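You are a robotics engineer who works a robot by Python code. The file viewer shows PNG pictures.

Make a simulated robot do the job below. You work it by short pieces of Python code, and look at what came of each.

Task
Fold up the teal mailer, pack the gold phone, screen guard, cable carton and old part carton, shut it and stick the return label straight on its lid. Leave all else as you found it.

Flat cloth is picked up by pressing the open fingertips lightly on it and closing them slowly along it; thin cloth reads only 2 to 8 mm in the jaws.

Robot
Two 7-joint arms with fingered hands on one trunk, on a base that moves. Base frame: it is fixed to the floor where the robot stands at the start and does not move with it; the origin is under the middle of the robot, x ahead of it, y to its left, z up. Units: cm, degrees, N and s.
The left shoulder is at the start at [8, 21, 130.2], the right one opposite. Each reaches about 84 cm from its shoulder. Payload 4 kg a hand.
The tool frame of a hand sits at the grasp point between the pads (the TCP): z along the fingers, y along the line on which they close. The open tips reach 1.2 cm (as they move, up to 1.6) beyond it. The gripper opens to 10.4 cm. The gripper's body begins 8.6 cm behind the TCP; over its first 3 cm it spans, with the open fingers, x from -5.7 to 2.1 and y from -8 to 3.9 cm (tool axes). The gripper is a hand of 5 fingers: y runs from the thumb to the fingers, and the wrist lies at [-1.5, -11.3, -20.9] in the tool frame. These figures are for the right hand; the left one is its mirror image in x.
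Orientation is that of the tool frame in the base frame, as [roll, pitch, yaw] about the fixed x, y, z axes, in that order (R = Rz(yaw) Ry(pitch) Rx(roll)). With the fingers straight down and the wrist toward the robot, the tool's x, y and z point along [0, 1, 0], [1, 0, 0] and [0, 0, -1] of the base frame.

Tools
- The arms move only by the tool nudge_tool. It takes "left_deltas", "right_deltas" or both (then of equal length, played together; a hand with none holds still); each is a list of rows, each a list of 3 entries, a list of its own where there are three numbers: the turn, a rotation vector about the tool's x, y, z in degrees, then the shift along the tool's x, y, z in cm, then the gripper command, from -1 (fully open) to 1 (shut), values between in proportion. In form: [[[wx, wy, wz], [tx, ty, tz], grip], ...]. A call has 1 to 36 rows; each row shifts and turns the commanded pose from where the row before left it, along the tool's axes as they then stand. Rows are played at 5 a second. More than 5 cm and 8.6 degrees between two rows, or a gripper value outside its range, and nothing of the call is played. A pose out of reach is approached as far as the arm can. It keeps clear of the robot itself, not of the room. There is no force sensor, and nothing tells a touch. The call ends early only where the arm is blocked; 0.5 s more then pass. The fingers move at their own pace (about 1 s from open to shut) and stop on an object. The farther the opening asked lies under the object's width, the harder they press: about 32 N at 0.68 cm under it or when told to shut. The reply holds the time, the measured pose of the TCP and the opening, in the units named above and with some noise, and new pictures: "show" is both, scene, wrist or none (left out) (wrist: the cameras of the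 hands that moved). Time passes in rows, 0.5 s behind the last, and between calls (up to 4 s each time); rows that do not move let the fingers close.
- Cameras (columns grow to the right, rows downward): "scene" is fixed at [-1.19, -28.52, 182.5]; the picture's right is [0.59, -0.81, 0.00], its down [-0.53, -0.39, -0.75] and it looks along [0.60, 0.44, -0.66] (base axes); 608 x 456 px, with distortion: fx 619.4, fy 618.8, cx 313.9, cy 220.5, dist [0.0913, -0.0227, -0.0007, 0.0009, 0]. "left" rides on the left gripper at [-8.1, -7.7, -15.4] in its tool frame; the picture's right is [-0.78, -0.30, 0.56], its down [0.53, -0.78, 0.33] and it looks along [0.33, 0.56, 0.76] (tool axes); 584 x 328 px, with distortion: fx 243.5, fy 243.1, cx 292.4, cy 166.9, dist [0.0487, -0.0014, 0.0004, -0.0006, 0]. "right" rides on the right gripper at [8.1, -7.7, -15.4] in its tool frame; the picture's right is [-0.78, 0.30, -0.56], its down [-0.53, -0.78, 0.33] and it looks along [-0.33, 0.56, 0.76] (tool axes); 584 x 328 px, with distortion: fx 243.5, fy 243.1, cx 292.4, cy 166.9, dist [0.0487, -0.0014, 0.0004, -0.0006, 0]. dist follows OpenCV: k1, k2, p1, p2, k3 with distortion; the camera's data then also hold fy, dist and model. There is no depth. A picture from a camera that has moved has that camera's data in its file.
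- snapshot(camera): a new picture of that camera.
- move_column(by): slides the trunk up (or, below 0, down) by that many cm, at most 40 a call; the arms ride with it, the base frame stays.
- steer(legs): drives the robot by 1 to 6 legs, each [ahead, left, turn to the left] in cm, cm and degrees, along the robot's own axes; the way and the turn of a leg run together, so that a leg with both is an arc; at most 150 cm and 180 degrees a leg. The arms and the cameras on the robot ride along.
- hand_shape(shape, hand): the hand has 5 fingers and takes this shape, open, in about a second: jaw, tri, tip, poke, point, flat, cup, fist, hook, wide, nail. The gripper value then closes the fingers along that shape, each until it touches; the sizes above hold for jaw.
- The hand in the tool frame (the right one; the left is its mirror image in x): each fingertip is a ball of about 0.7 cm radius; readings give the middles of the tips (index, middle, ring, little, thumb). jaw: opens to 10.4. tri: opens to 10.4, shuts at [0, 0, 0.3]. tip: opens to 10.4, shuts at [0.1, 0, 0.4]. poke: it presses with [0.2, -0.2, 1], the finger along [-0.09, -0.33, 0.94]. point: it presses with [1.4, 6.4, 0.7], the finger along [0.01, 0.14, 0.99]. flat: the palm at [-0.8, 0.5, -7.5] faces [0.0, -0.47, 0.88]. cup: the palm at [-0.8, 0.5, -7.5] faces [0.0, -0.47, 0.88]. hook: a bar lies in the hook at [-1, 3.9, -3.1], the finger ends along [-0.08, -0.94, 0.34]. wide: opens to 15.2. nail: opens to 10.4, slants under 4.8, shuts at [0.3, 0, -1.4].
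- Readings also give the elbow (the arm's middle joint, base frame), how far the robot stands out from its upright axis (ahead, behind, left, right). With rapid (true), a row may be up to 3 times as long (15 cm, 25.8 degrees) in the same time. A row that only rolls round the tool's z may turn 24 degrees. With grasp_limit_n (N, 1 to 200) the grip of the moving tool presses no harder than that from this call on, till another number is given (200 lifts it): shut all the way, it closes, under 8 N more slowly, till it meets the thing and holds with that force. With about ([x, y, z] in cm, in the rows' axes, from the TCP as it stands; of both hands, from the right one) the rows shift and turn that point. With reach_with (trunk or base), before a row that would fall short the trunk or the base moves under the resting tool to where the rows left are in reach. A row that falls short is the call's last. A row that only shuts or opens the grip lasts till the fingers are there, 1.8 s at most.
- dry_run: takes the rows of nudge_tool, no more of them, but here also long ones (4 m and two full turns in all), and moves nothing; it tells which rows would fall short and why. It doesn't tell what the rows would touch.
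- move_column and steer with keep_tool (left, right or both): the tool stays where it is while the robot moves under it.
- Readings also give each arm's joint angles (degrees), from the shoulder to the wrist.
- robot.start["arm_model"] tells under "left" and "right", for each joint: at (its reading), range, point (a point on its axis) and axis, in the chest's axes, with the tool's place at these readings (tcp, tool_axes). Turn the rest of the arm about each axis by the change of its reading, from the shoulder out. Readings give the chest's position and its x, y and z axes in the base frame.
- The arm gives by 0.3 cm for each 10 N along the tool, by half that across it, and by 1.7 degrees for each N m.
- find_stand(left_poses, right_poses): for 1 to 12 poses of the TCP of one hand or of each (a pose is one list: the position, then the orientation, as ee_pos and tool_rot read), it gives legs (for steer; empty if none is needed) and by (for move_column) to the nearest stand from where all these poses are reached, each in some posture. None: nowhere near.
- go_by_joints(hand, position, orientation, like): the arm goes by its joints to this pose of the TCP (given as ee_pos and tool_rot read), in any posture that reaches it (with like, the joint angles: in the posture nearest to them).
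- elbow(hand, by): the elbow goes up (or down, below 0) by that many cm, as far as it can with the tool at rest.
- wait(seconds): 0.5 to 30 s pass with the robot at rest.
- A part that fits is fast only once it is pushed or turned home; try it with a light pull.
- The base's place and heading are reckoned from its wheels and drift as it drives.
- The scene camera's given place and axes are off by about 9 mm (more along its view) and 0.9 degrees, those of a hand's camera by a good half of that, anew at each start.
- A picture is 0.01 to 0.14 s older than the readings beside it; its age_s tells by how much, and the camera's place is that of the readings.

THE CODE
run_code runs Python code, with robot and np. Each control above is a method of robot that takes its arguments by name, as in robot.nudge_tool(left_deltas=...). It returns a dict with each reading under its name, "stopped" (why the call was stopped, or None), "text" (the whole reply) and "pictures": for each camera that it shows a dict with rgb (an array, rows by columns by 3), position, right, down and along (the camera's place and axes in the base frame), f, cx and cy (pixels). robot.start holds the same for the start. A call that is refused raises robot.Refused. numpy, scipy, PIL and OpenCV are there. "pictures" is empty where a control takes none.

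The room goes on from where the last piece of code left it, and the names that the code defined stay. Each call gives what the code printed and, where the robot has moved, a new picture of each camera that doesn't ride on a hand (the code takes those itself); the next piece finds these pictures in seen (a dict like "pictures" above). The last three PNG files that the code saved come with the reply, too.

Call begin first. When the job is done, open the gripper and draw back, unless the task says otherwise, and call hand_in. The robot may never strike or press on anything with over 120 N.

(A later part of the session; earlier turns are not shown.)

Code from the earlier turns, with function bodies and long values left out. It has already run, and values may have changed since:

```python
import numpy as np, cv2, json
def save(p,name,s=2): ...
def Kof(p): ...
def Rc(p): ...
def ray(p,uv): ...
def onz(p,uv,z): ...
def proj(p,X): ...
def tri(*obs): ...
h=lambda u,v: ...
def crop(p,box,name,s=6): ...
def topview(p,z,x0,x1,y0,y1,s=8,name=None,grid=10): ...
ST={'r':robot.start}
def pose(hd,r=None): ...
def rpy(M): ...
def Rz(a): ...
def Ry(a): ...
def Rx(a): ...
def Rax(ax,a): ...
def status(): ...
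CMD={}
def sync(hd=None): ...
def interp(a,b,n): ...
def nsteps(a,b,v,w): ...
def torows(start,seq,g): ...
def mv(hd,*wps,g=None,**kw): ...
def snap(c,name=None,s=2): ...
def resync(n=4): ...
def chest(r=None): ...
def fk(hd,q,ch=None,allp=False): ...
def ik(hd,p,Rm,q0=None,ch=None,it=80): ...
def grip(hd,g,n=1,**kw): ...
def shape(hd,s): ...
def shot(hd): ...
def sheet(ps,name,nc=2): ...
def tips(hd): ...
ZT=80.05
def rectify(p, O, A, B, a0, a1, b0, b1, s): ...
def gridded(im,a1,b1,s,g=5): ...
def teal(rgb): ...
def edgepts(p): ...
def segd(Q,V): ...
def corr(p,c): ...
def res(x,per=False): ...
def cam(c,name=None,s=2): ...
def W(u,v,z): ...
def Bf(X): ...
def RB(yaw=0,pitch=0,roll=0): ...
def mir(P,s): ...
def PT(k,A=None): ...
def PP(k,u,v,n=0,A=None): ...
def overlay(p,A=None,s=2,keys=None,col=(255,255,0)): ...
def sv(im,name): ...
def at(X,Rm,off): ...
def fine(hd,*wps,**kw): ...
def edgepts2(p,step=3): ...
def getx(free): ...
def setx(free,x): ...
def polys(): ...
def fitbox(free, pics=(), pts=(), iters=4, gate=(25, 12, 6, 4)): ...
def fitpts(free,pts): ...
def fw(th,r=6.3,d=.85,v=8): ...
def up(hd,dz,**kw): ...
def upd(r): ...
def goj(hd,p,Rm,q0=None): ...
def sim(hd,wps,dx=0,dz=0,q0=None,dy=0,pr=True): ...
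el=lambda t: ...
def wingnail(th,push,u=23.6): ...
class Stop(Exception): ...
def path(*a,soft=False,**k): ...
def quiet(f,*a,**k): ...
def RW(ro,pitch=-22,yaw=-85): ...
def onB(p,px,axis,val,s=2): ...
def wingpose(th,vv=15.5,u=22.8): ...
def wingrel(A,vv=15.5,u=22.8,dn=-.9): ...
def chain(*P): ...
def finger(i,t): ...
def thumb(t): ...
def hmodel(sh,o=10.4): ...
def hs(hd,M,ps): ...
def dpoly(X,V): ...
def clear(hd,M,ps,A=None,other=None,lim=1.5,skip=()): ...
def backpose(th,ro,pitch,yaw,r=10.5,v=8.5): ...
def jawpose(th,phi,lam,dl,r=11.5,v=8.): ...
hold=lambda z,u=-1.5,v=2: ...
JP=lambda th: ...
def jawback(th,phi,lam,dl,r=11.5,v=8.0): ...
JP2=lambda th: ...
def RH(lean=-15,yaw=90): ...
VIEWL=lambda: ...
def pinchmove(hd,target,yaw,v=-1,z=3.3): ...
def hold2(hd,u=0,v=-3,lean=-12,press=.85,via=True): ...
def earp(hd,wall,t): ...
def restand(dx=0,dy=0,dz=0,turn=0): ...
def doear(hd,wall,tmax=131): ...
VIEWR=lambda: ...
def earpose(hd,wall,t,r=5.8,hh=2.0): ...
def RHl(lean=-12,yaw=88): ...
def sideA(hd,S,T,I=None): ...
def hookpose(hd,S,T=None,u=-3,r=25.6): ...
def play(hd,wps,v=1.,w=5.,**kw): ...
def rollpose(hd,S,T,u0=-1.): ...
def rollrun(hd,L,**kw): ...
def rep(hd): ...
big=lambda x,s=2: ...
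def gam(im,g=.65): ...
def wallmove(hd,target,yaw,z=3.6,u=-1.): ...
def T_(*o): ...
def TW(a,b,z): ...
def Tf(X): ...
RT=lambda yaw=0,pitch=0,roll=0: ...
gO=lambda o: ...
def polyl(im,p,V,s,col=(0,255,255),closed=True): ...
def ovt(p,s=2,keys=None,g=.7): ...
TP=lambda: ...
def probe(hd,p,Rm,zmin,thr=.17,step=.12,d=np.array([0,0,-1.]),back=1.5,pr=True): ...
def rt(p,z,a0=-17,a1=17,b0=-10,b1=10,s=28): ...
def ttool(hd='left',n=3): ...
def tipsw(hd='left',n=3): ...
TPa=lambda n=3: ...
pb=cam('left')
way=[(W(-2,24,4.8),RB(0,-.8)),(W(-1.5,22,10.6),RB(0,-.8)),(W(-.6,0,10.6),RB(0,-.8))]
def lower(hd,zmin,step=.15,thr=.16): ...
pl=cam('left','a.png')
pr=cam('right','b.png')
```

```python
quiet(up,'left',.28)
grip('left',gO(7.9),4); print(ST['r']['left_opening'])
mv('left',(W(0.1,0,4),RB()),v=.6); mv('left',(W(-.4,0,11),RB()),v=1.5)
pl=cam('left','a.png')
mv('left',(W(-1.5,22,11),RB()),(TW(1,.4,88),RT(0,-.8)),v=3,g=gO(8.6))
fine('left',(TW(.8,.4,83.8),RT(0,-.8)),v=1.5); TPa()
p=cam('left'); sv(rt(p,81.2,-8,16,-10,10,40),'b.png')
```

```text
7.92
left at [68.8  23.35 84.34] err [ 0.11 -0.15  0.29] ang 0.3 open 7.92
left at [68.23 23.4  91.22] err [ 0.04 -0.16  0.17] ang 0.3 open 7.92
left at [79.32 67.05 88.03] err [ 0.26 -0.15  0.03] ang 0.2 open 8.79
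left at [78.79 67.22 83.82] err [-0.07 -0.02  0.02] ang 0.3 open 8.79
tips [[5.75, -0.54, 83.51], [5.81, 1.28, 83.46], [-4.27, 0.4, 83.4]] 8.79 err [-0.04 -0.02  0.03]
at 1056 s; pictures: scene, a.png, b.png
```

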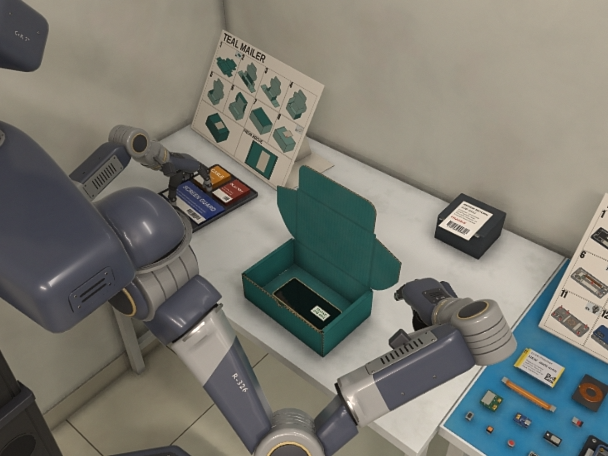

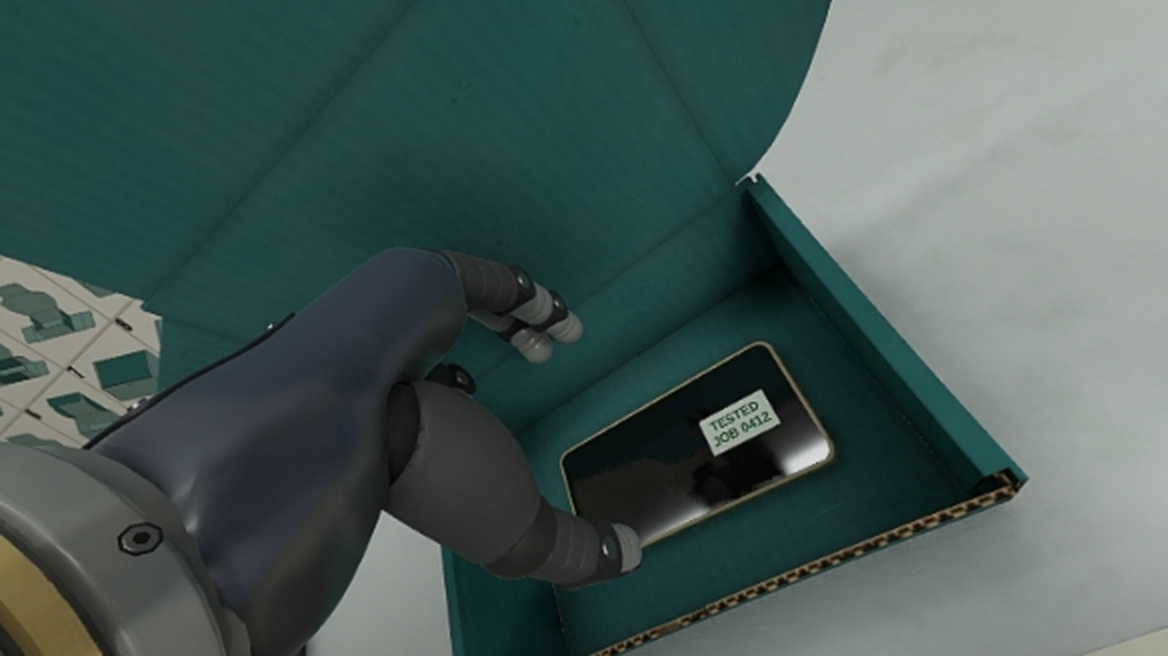

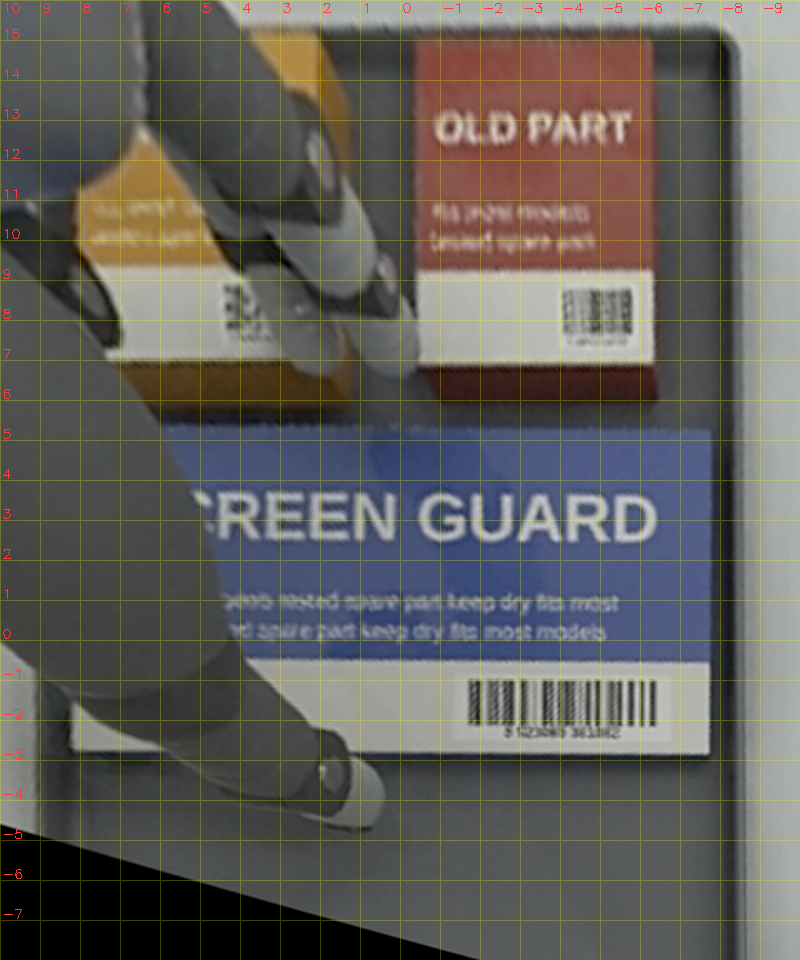

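```python
Rg=RT(0,-.8)
mv('left',(TW(.95,.62,82.6),Rg),(TW(.95,.62,82.05),Rg),v=.4); TPa(2)
mv('left',(TW(.2,.62,81.95),Rg),(TW(-1.3,.5,81.8),Rg),v=.3); TPa(2)
mv('left',(TW(-.9,.3,81.8),Rg),v=.3)
lower('left',81.2,step=.12); TPa()
p=cam('left'); sv(rt(p,81.2,-8,16,-10,10,40),'b.png')
```

```text
left at [79.04 67.45 82.11] err [-0.01  0.03  0.06] ang 0.3 open 8.79
tips [[5.92, -0.29, 81.8], [5.97, 1.53, 81.75], [-4.11, 0.66, 81.69]] 8.79 err [-0.03  0.02  0.07]
left at [76.78 67.89 81.88] err [-0.04  0.15  0.08] ang 0.2 open 8.7
tips [[3.64, -0.31, 81.55], [3.69, 1.51, 81.51], [-6.39, 0.64, 81.44]] 8.7 err [-0.06  0.12  0.07]
left at [77.21 67.58 82.01] err [0.03 0.11 0.21] ang 0.3 open 8.7
[(1.63, 1.8, 8.7), (1.51, 1.58, 8.7), (1.39, 1.52, 8.7), (1.27, 1.5, 8.67), (1.15, 1.48, 8.59)]
tips [[3.95, -0.48, 81.09], [4.03, 1.3, 81.1], [-5.9, 0.42, 81.07]] 8.51 err [-0.08  0.08  0.31]
at 1072 s; pictures: scene, b.png
```

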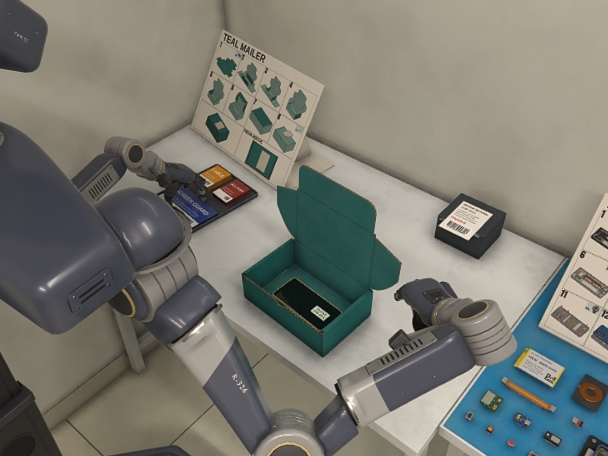

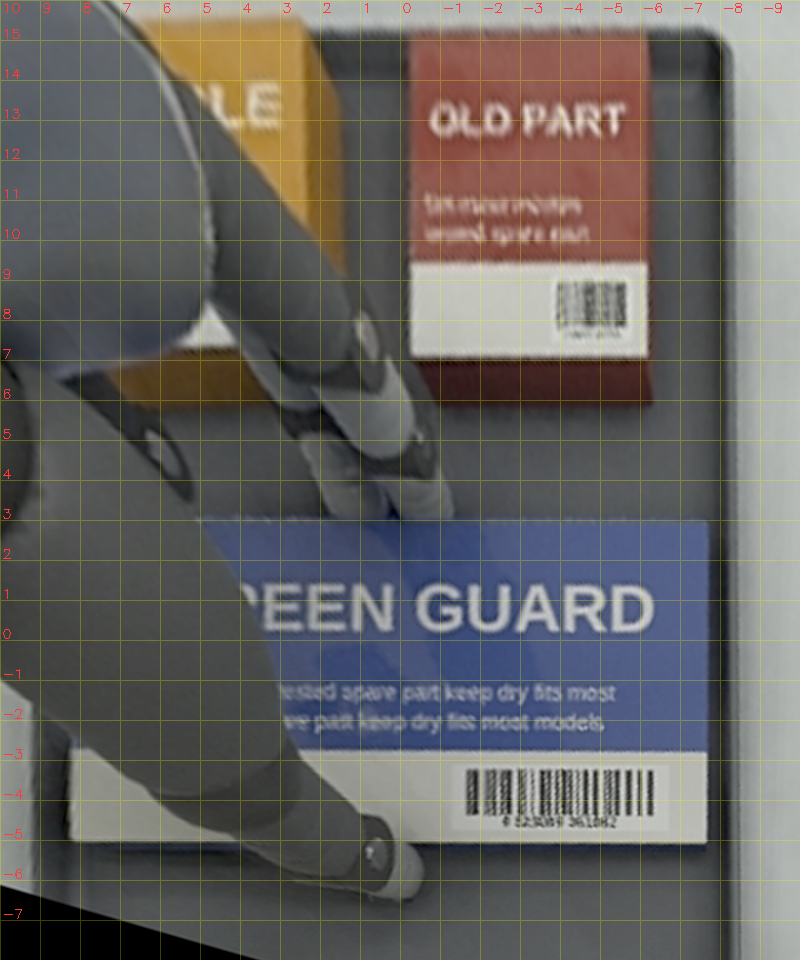

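```python
quiet(up,'left',.28)
grip('left',1,1,grasp_limit_n=14); TPa(2)
up('left',1,v=.3); up('left',2,v=.6); TPa(2)
p=cam('left','a.png'); sv(rt(p,84.2,-8,6,-10,10,40),'b.png')
```

```text
tips [[3.51, -0.41, 81.18], [3.52, 1.36, 81.28], [-5.54, 0.54, 81.22]] 7.87 err [-0.05  0.21  0.14]
left at [77.16 67.65 82.56] err [-0.02  0.18  0.08] ang 0.5 open 7.88
left at [77.23 67.56 84.53] err [0.05 0.09 0.05] ang 0.4 open 7.88
tips [[3.6, -0.52, 84.07], [3.62, 1.25, 84.17], [-5.45, 0.45, 84.1]] 7.88 err [0.05 0.1  0.02]
at 1081 s; pictures: scene, a.png, b.png
```

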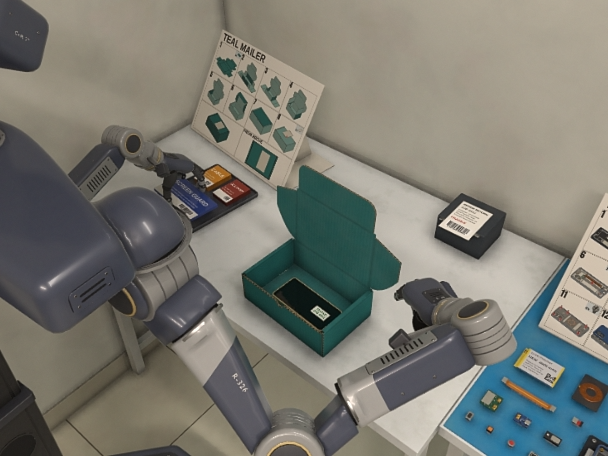

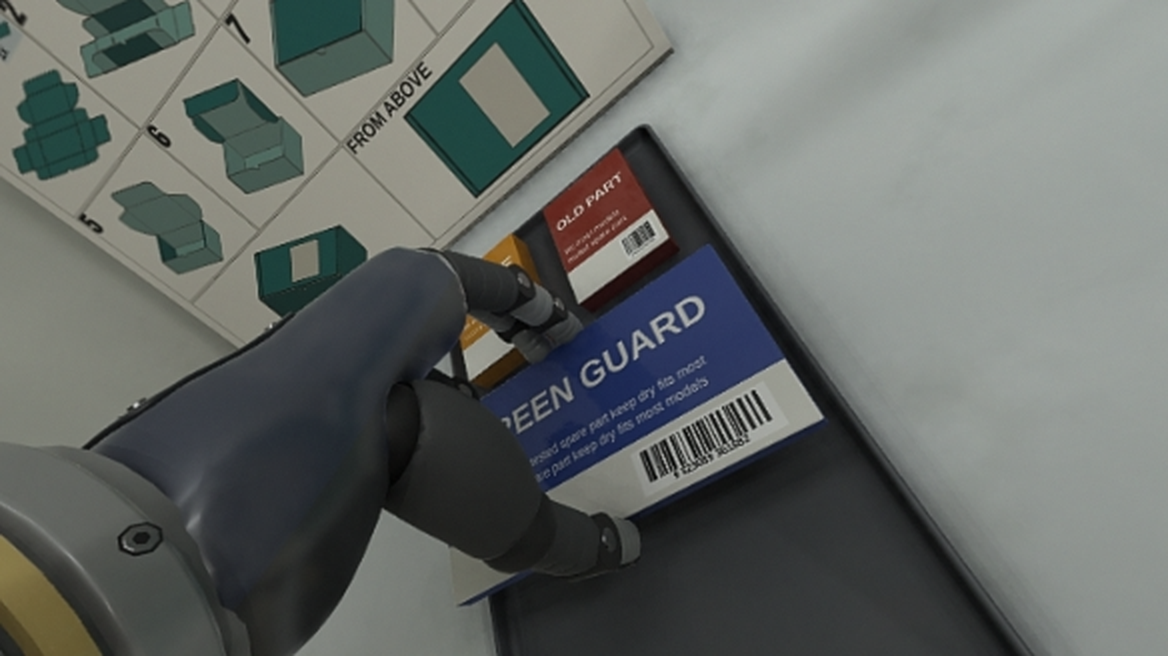

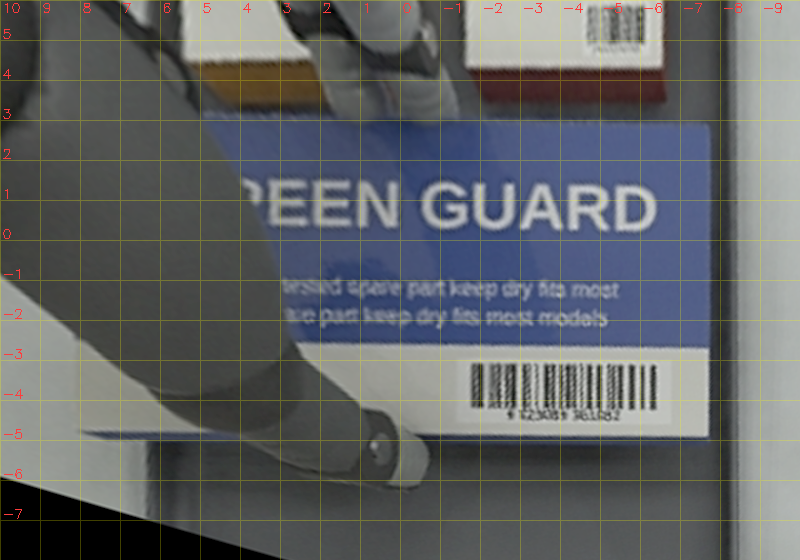

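```python
Rb=RB(0,-.8)
mv('left',(W(1,24,5),Rb),(W(-1.5,22,10.6),Rb),v=1.8); print(ST['r']['left_opening'])
mv('left',(W(-.6,0,10.6),Rb),v=1.8)
fine('left',(W(-.1,0,6),Rb),(W(0.1,0,3.1),Rb),v=1)
lower('left',ZT+2.0)
pl=cam('left','a.png'); pr=cam('right','b.png')
```

```text
left at [69.79 45.57 90.72] err [-0.25  0.06  0.07] ang 0.5 open 7.86
7.86
left at [67.84 23.96 90.72] err [-0.15  0.37  0.07] ang 0.4 open 7.86
left at [68.66 23.59 83.29] err [-0.03  0.09  0.14] ang 0.3 open 7.86
[(2.95, 3.07, 7.86), (2.8, 2.89, 7.86), (2.65, 2.82, 7.86), (2.5, 2.68, 7.86), (2.35, 2.48, 7.86), (2.2, 2.29, 7.86), (2.05, 2.23, 7.86), (1.9, 2.19, 7.85)]
at 1102 s; pictures: scene, a.png, b.png
```

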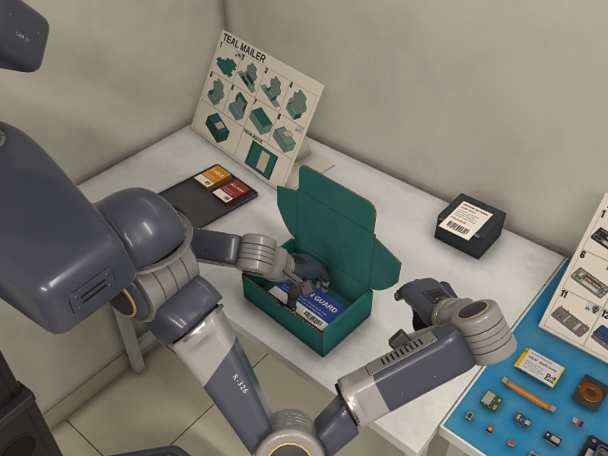

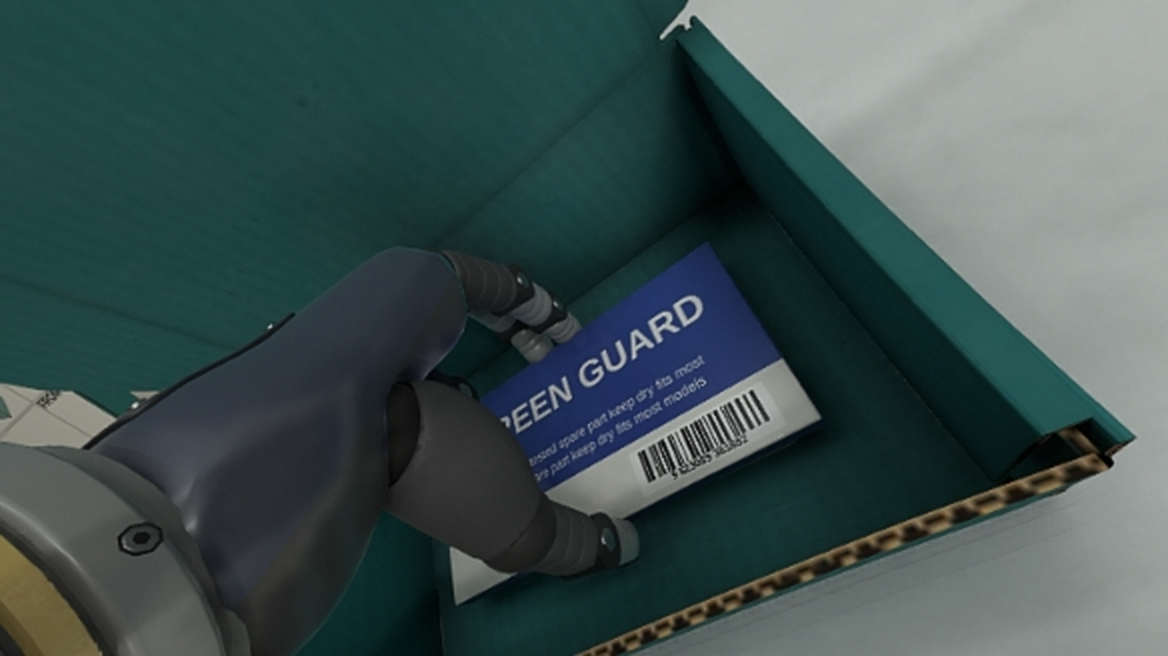

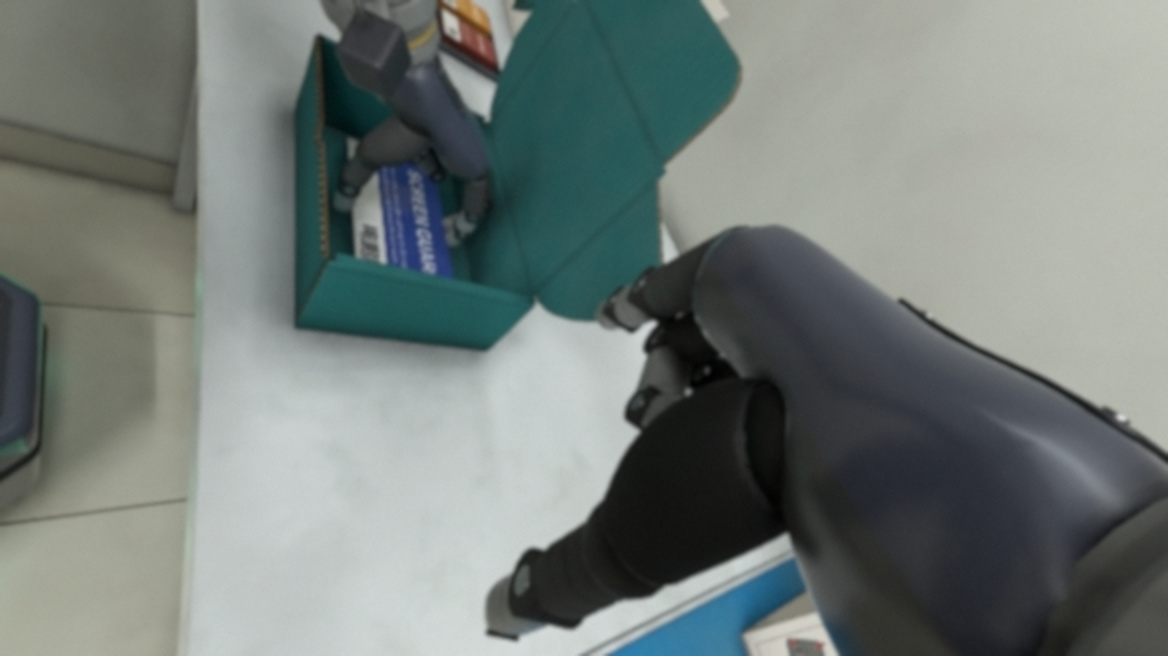

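```python
quiet(up,'left',.22)
grip('left',gO(8.8),4); print(ST['r']['left_opening'])
mv('left',(W(0,0,5),RB()),v=.6); mv('left',(W(-.6,0,11),RB()),v=1.5)
pl=cam('left','a.png')
mv('left',(W(-1.5,22,11),RB()),(TW(8,4.7,88),RT(0,-.8)),v=3,g=gO(8.8))
fine('left',(TW(10.5,4.7,84.5),RT(0,-.8)),v=1.5); TPa()
p=cam('left'); sv(np.hstack([rt(p,z,2,20,-8,11,40) for z in (81.3,82.0)]),'b.png'); save(p,'c.png'); status()
```

```text
8.82
left at [68.58 23.44 85.23] err [-0.01 -0.07  0.18] ang 0.4 open 8.82
left at [68.05 23.53 91.24] err [ 0.06 -0.06  0.19] ang 0.4 open 8.82
left at [86.99 70.02 88.05] err [ 0.23 -0.04  0.05] ang 0.6 open 8.82
left at [89.41 69.62 84.58] err [0.2  0.05 0.08] ang 0.3 open 8.82
tips [[15.73, 3.87, 84.28], [15.79, 5.69, 84.33], [5.5, 4.91, 84.19]] 8.82 err [0.18 0.1  0.08]
left [89.41, 69.63, 84.58] [179.1, -0.2, 78.6] tri open 8.82 q [24.2, 44.0, -26.0, 52.1, 28.9, -56.4, -18.7] elb [48.15, 71.64, 102.02]
right [62.06, -2.98, 99.92] [165.1, 0.2, 142.5] tip open 9.49 q [89.5, 53.2, -52.6, 76.6, 95.3, -99.4, -72.9] elb [29.04, -2.15, 105.83]
base [22.32, 42.31, -0.0] chest [22.9, 42.01, 124.93] t 1118.6
at 1119 s; pictures: scene, a.png, b.png, c.png
```

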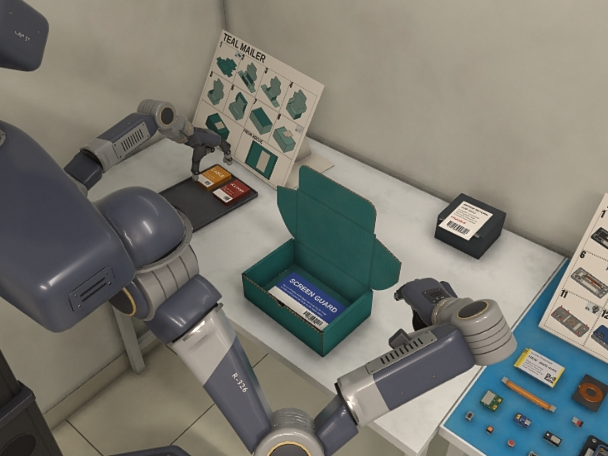

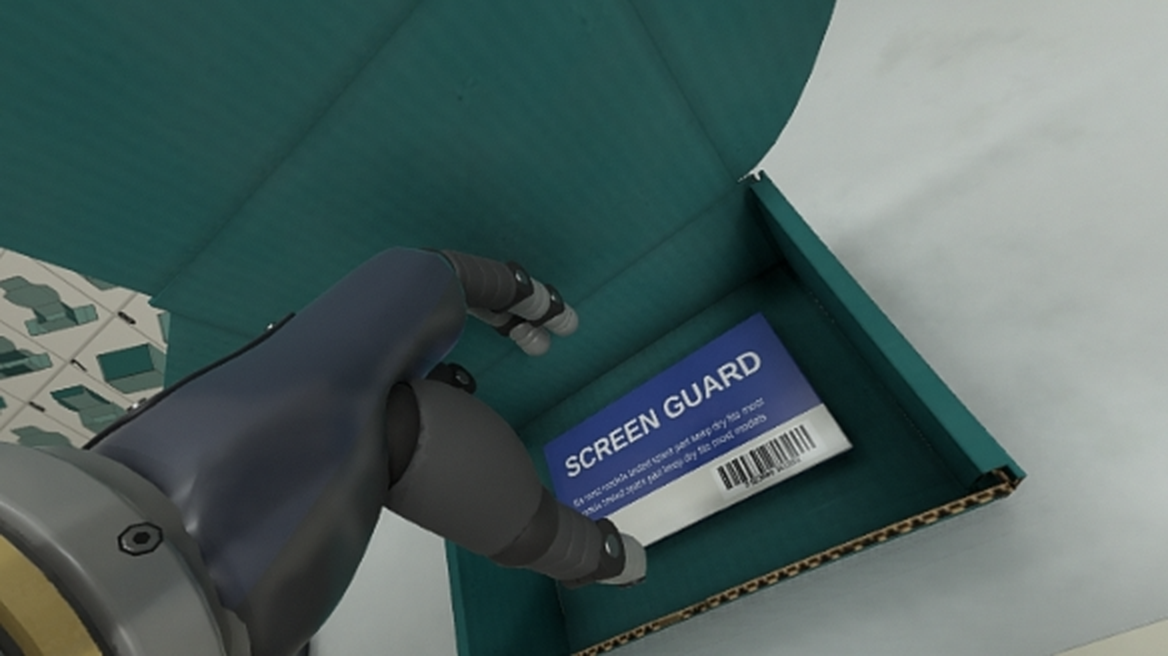

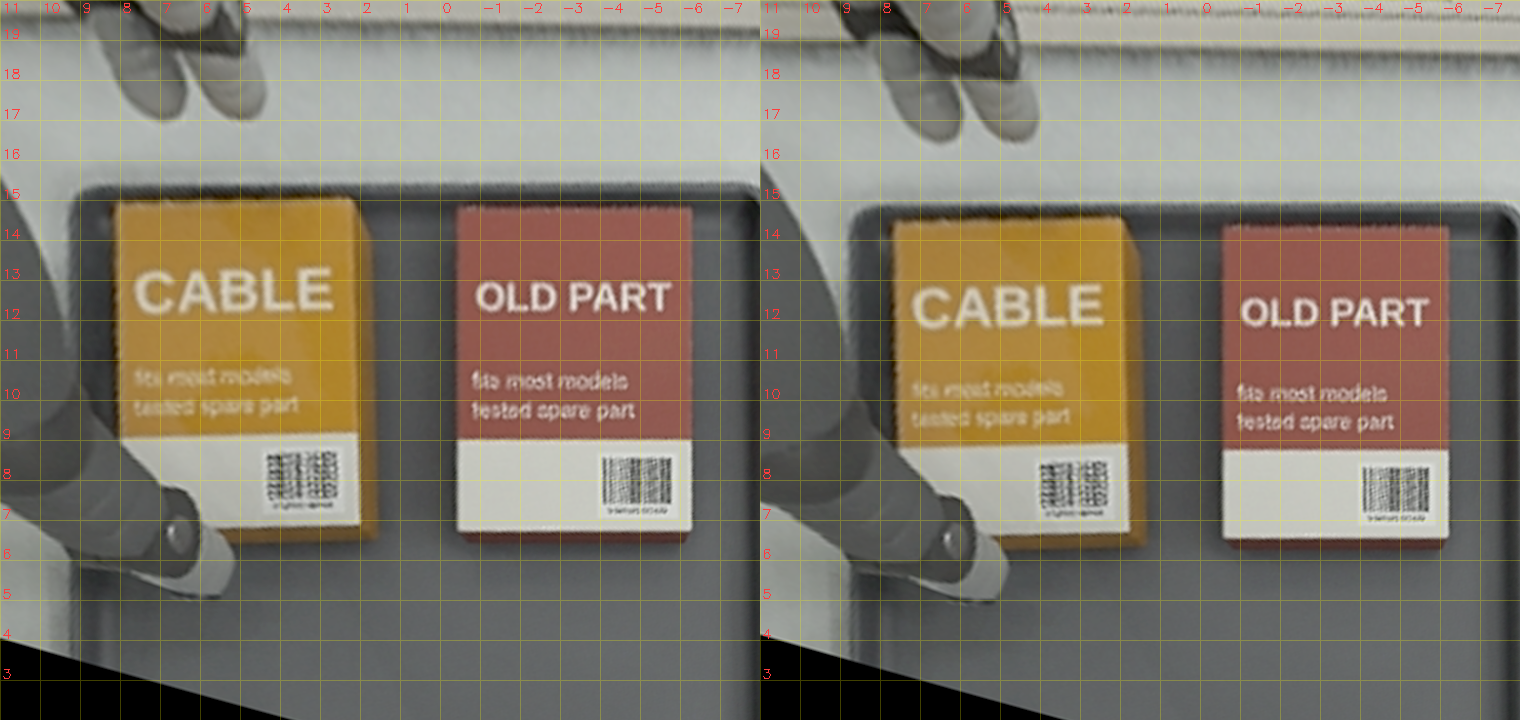

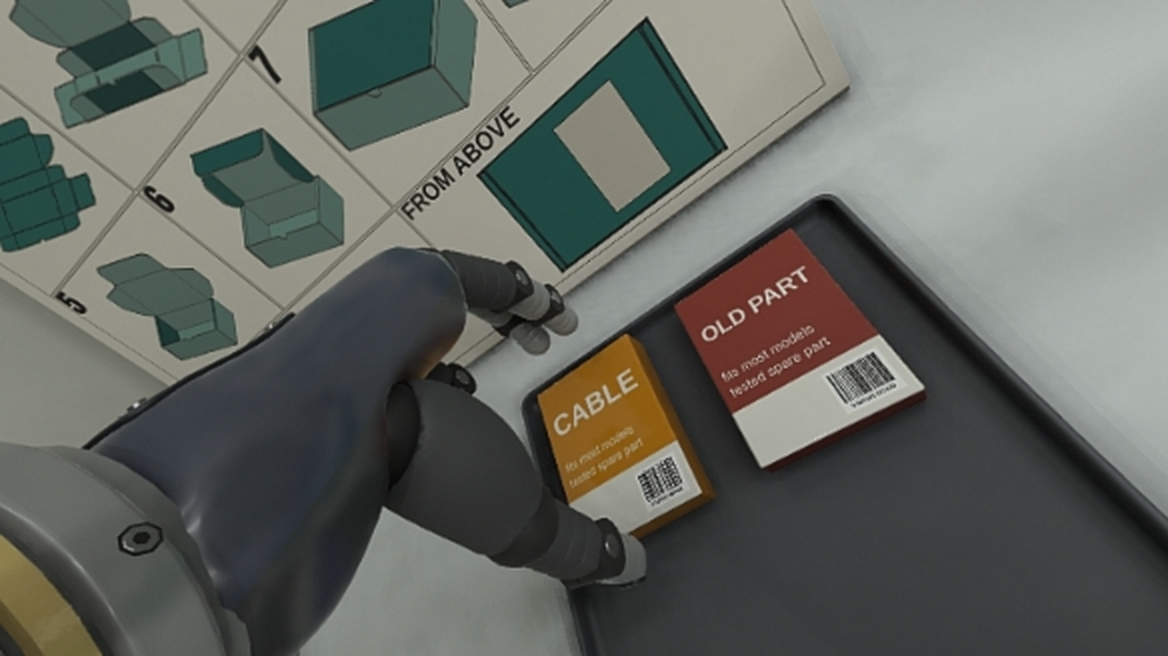

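```python
def take(a,b,zh,yaw=0):
    Rg=RT(yaw,-.8)
    fine('left',(TW(a,b,83.3),Rg),v=1); mv('left',(TW(a,b,zh),Rg),v=.3); TPa(2)
    mv('left',(TW(a-1.3,b,zh-.05),Rg),(TW(a-2.6,b,81.85),Rg),v=.3)
    mv('left',(TW(a-2.15,b,81.65),Rg),v=.3); TPa(2)
    p=cam('left'); sv(rt(p,81.9,2,20,-8,11,40),'b.png')
take(10.45,4.7,82.45,1.2)
```

```text
left at [89.15 69.58 83.6 ] err [-0.01 -0.    0.3 ] ang 0.4 open 8.82
left at [89.31 69.53 82.48] err [ 0.15 -0.05  0.03] ang 0.4 open 8.82
tips [[15.68, 3.92, 82.19], [15.67, 5.74, 82.24], [5.41, 4.63, 82.08]] 8.82 err [ 0.14 -0.01  0.03]
left at [86.62 70.04 82.  ] err [ 0.01 -0.05  0.15] ang 0.6 open 8.83
left at [87.24 69.93 81.78] err [ 0.19 -0.07  0.13] ang 0.5 open 8.83
tips [[13.58, 3.93, 81.49], [13.58, 5.75, 81.54], [3.31, 4.64, 81.38]] 8.83 err [0.2  0.   0.13]
at 1130 s; pictures: scene, b.png
```

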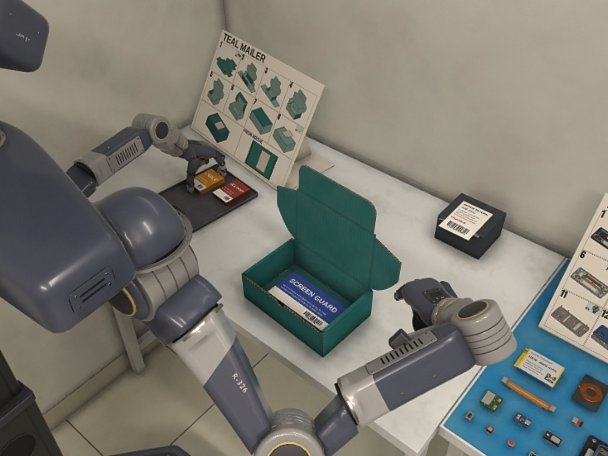

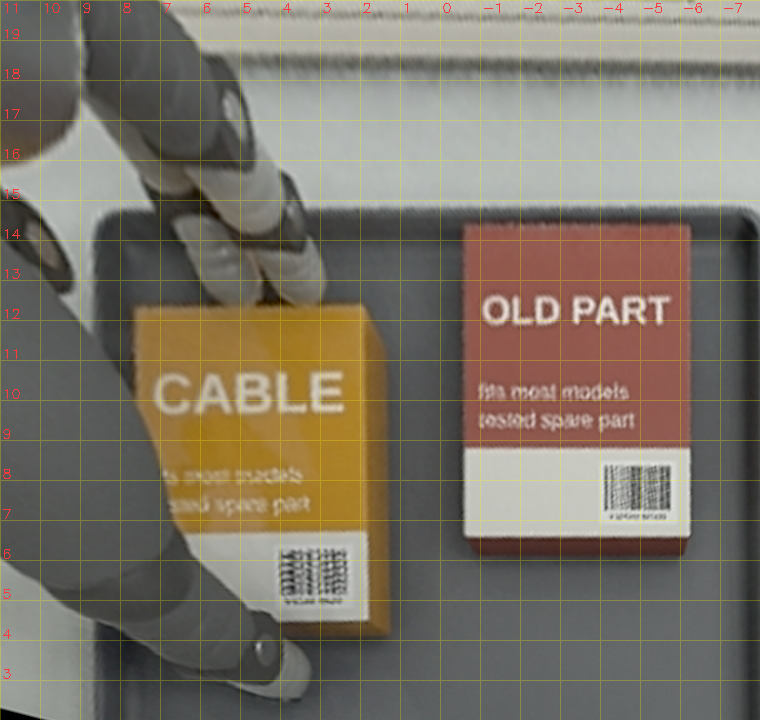

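```python
grip('left',1,1,grasp_limit_n=12); TPa(2)
up('left',1,v=.3); up('left',2.5,v=.7); o=ST['r']['left_opening']; print(o)
assert 7.2<o<8.2
print([clear('left',hmodel('jaw',8.8),(W(0.1,3.6,z),RB()),lim=2,skip=('table','base','FeL','FeR','BeL','BeR')) for z in (11,3.3)])
mv('left',(TW(0,0,86),RT(0,-.8)),(W(1,24,6),Rb),(W(-1.5,22,11),Rb),v=1.8); print(ST['r']['left_opening'])
mv('left',(W(-.6,3.5,11),Rb),v=1.8)
fine('left',(W(-.1,3.5,7),Rb),(W(0.15,3.5,4.1),Rb),v=1)
lower('left',ZT+2.9)
pl=cam('left','a.png'); pr=cam('right','b.png')
```

```text
tips [[12.83, 3.96, 81.47], [12.73, 5.73, 81.43], [3.88, 4.56, 81.37]] 7.4 err [0.2  0.   0.12]
left at [87.21 70.04 82.97] err [0.16 0.04 0.32] ang 0.5 open 7.4
left at [87.15 70.25 85.17] err [0.1  0.25 0.02] ang 0.5 open 7.34
7.34
[{'lid': (1.2, (1, 6, -4))}, {'F': (0.9, (0, -6, -2)), 'B': (0.9, (1, 6, -4)), 'lid': (0.9, (1, 6, -4)), 'TL': (1.9, (4, 4, -4)), 'IL': (1.9, (4, 4, -4))}]
left at [70.27 45.42 91.14] err [ 0.23 -0.09  0.09] ang 0.2 open 7.34
7.34
left at [68.86 26.9  91.25] err [ 0.4  -0.16  0.2 ] ang 0.4 open 7.34
left at [69.19 26.87 84.16] err [-0.01 -0.09  0.01] ang 0.5 open 7.34
[(3.95, 4.1, 7.3), (3.8, 3.77, 7.31), (3.65, 3.71, 7.31), (3.5, 3.63, 7.26), (3.35, 3.54, 7.26)]
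at 1154 s; pictures: scene, a.png, b.png
```

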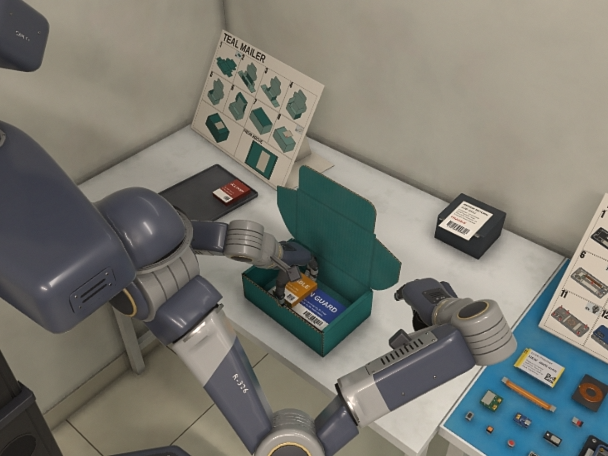

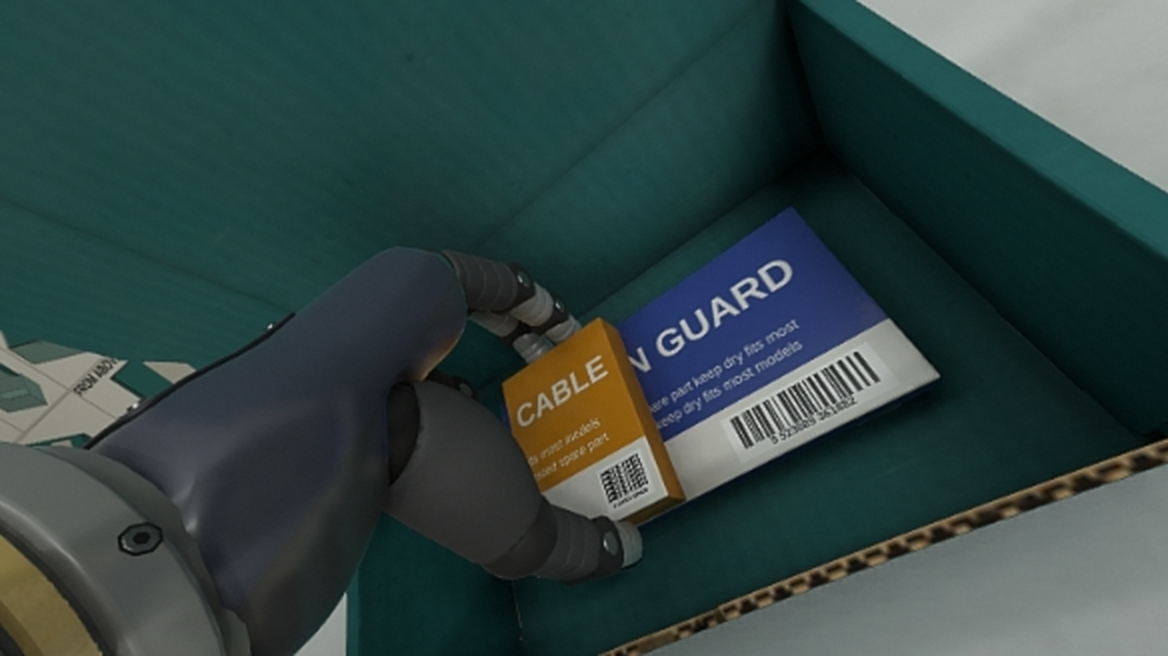

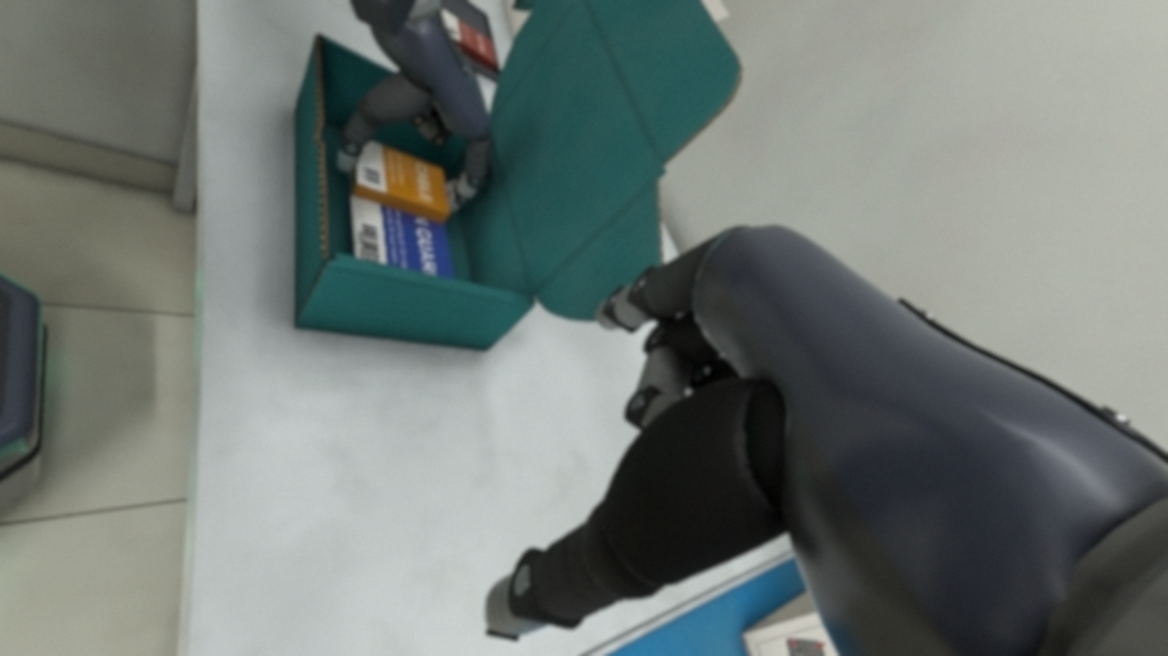

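```python
quiet(up,'left',-.1); print(pose('left')[0][2]-ZT)
grip('left',gO(8.8),4); print(ST['r']['left_opening'])
mv('left',(W(0,3.5,6.5),RB()),v=.6); mv('left',(W(-.8,3.5,11.5),RB()),v=1.5)
pl=cam('left','a.png')
mv('left',(W(-1.5,22,11.5),RB()),(TW(8,-3.3,88),RT(0,-.8)),v=3)
take(10.3,-3.35,82.35,0)
```

```text
3.519999999999996
8.82
left at [69.09 26.9  86.71] err [ 0.04 -0.08  0.16] ang 0.4 open 8.82
left at [68.3  27.07 91.57] err [ 0.04 -0.02  0.02] ang 0.3 open 8.82
left at [85.24 62.19 88.35] err [ 0.03 -0.02  0.35] ang 0.4 open 8.82
left at [87.42 61.71 83.31] err [-0.03 -0.    0.01] ang 0.6 open 8.82
left at [87.41 61.52 82.43] err [-0.04 -0.19  0.08] ang 0.5 open 8.82
tips [[15.41, -4.46, 82.14], [15.4, -2.82, 82.17], [5.07, -3.68, 82.09]] 8.82 err [ 0.01 -0.22  0.1 ]
left at [84.97 62.02 81.8 ] err [ 0.07 -0.2  -0.05] ang 0.5 open 8.82
left at [85.34 61.98 81.51] err [-0.   -0.15 -0.14] ang 0.6 open 8.82
tips [[13.27, -4.37, 81.19], [13.26, -2.73, 81.22], [2.97, -3.48, 81.12]] 8.82 err [ 0.01 -0.14 -0.15]
at 1176 s; pictures: scene, a.png, b.png
```

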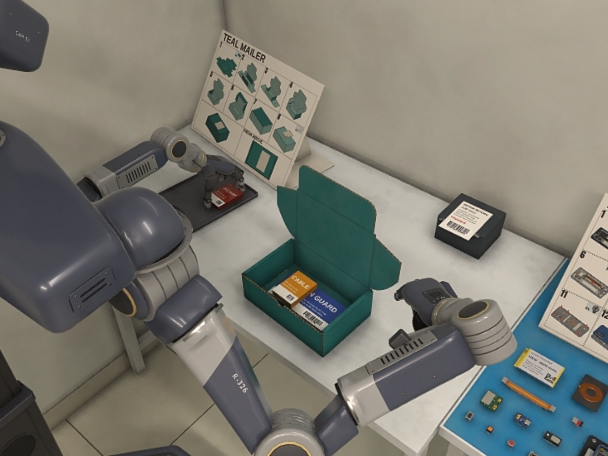

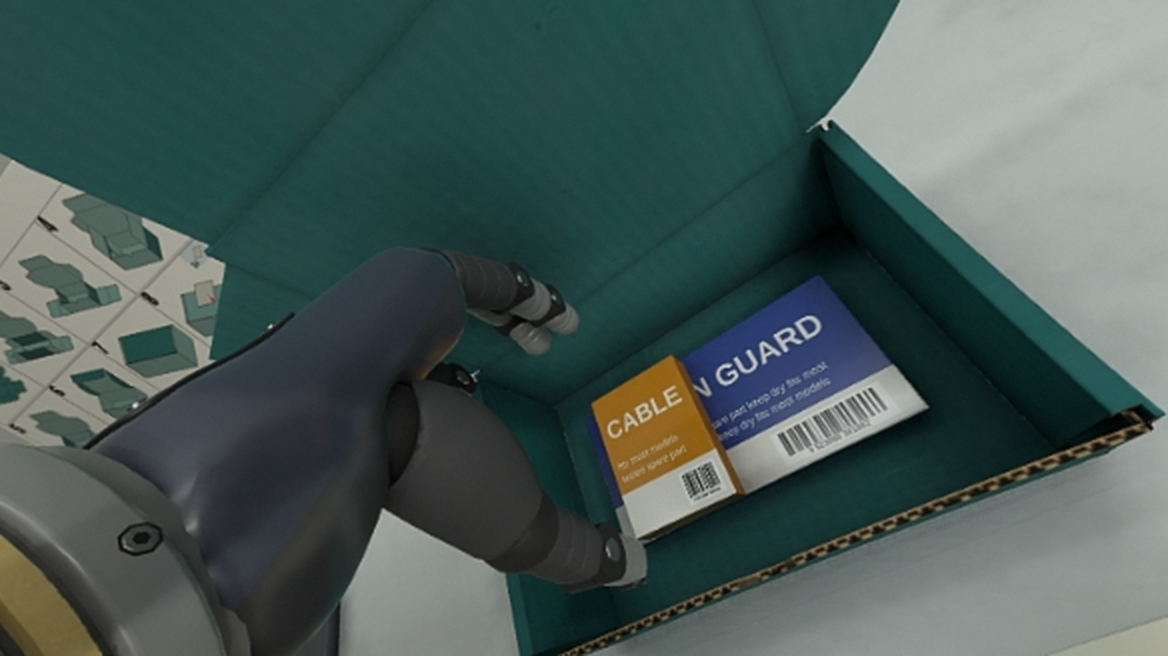

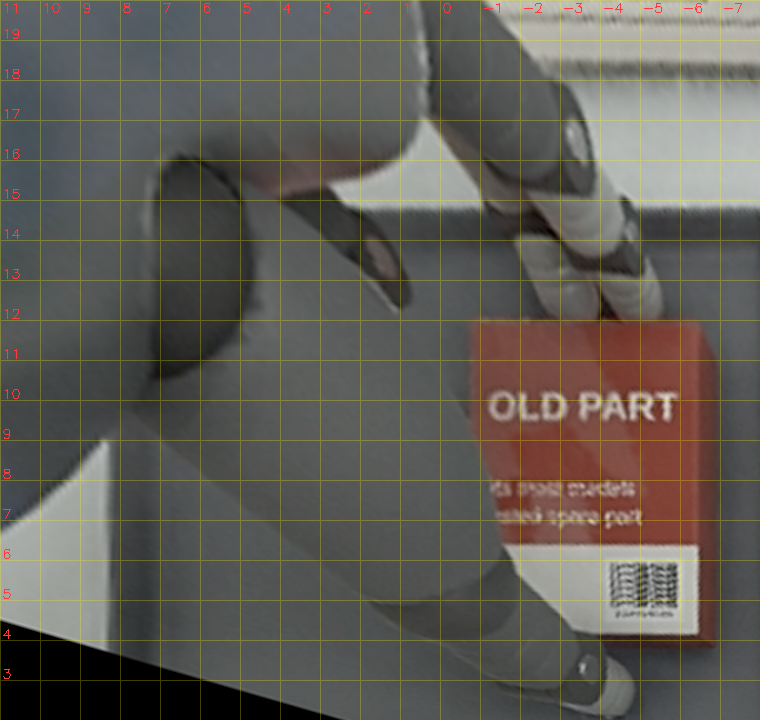

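```python
quiet(up,'left',.1)
grip('left',1,1,grasp_limit_n=12); TPa(2)
up('left',1,v=.3); up('left',2.5,v=.7); o=ST['r']['left_opening']; print(o)
assert 7.0<o<8.2
mv('left',(TW(0,-5,86),RT(0,-.8)),(W(1,24,6),Rb),(W(-1.5,22,11),Rb),v=1.8); print(ST['r']['left_opening'])
mv('left',(W(-.8,-3.5,11),Rb),v=1.8)
fine('left',(W(-.1,-3.5,7),Rb),(W(0.15,-3.5,4.0),Rb),v=1)
lower('left',ZT+2.9,thr=.2)
pl=cam('left','a.png'); pr=cam('right','b.png')
```

```text
tips [[12.58, -4.31, 81.38], [12.66, -2.56, 81.41], [3.73, -3.34, 81.34]] 7.45 err [ 0.04 -0.01 -0.05]
left at [85.4  61.95 82.77] err [ 0.06 -0.18  0.02] ang 0.6 open 7.5
left at [85.12 62.12 85.21] err [-0.22 -0.01 -0.04] ang 0.6 open 7.52
7.52
left at [69.86 45.43 90.91] err [-0.18 -0.08 -0.14] ang 0.6 open 7.54
7.54
left at [67.43 19.96 90.78] err [ 0.1  -0.19 -0.27] ang 0.3 open 7.44
left at [68.27 20.14 84.17] err [0.   0.12 0.12] ang 0.4 open 7.43
[(3.85, 3.96, 7.44), (3.7, 3.6, 7.44), (3.55, 3.69, 7.44), (3.4, 3.5, 7.44), (3.25, 3.41, 7.44), (3.1, 3.26, 7.44), (2.95, 3.28, 7.43)]
at 1202 s; pictures: scene, a.png, b.png
```

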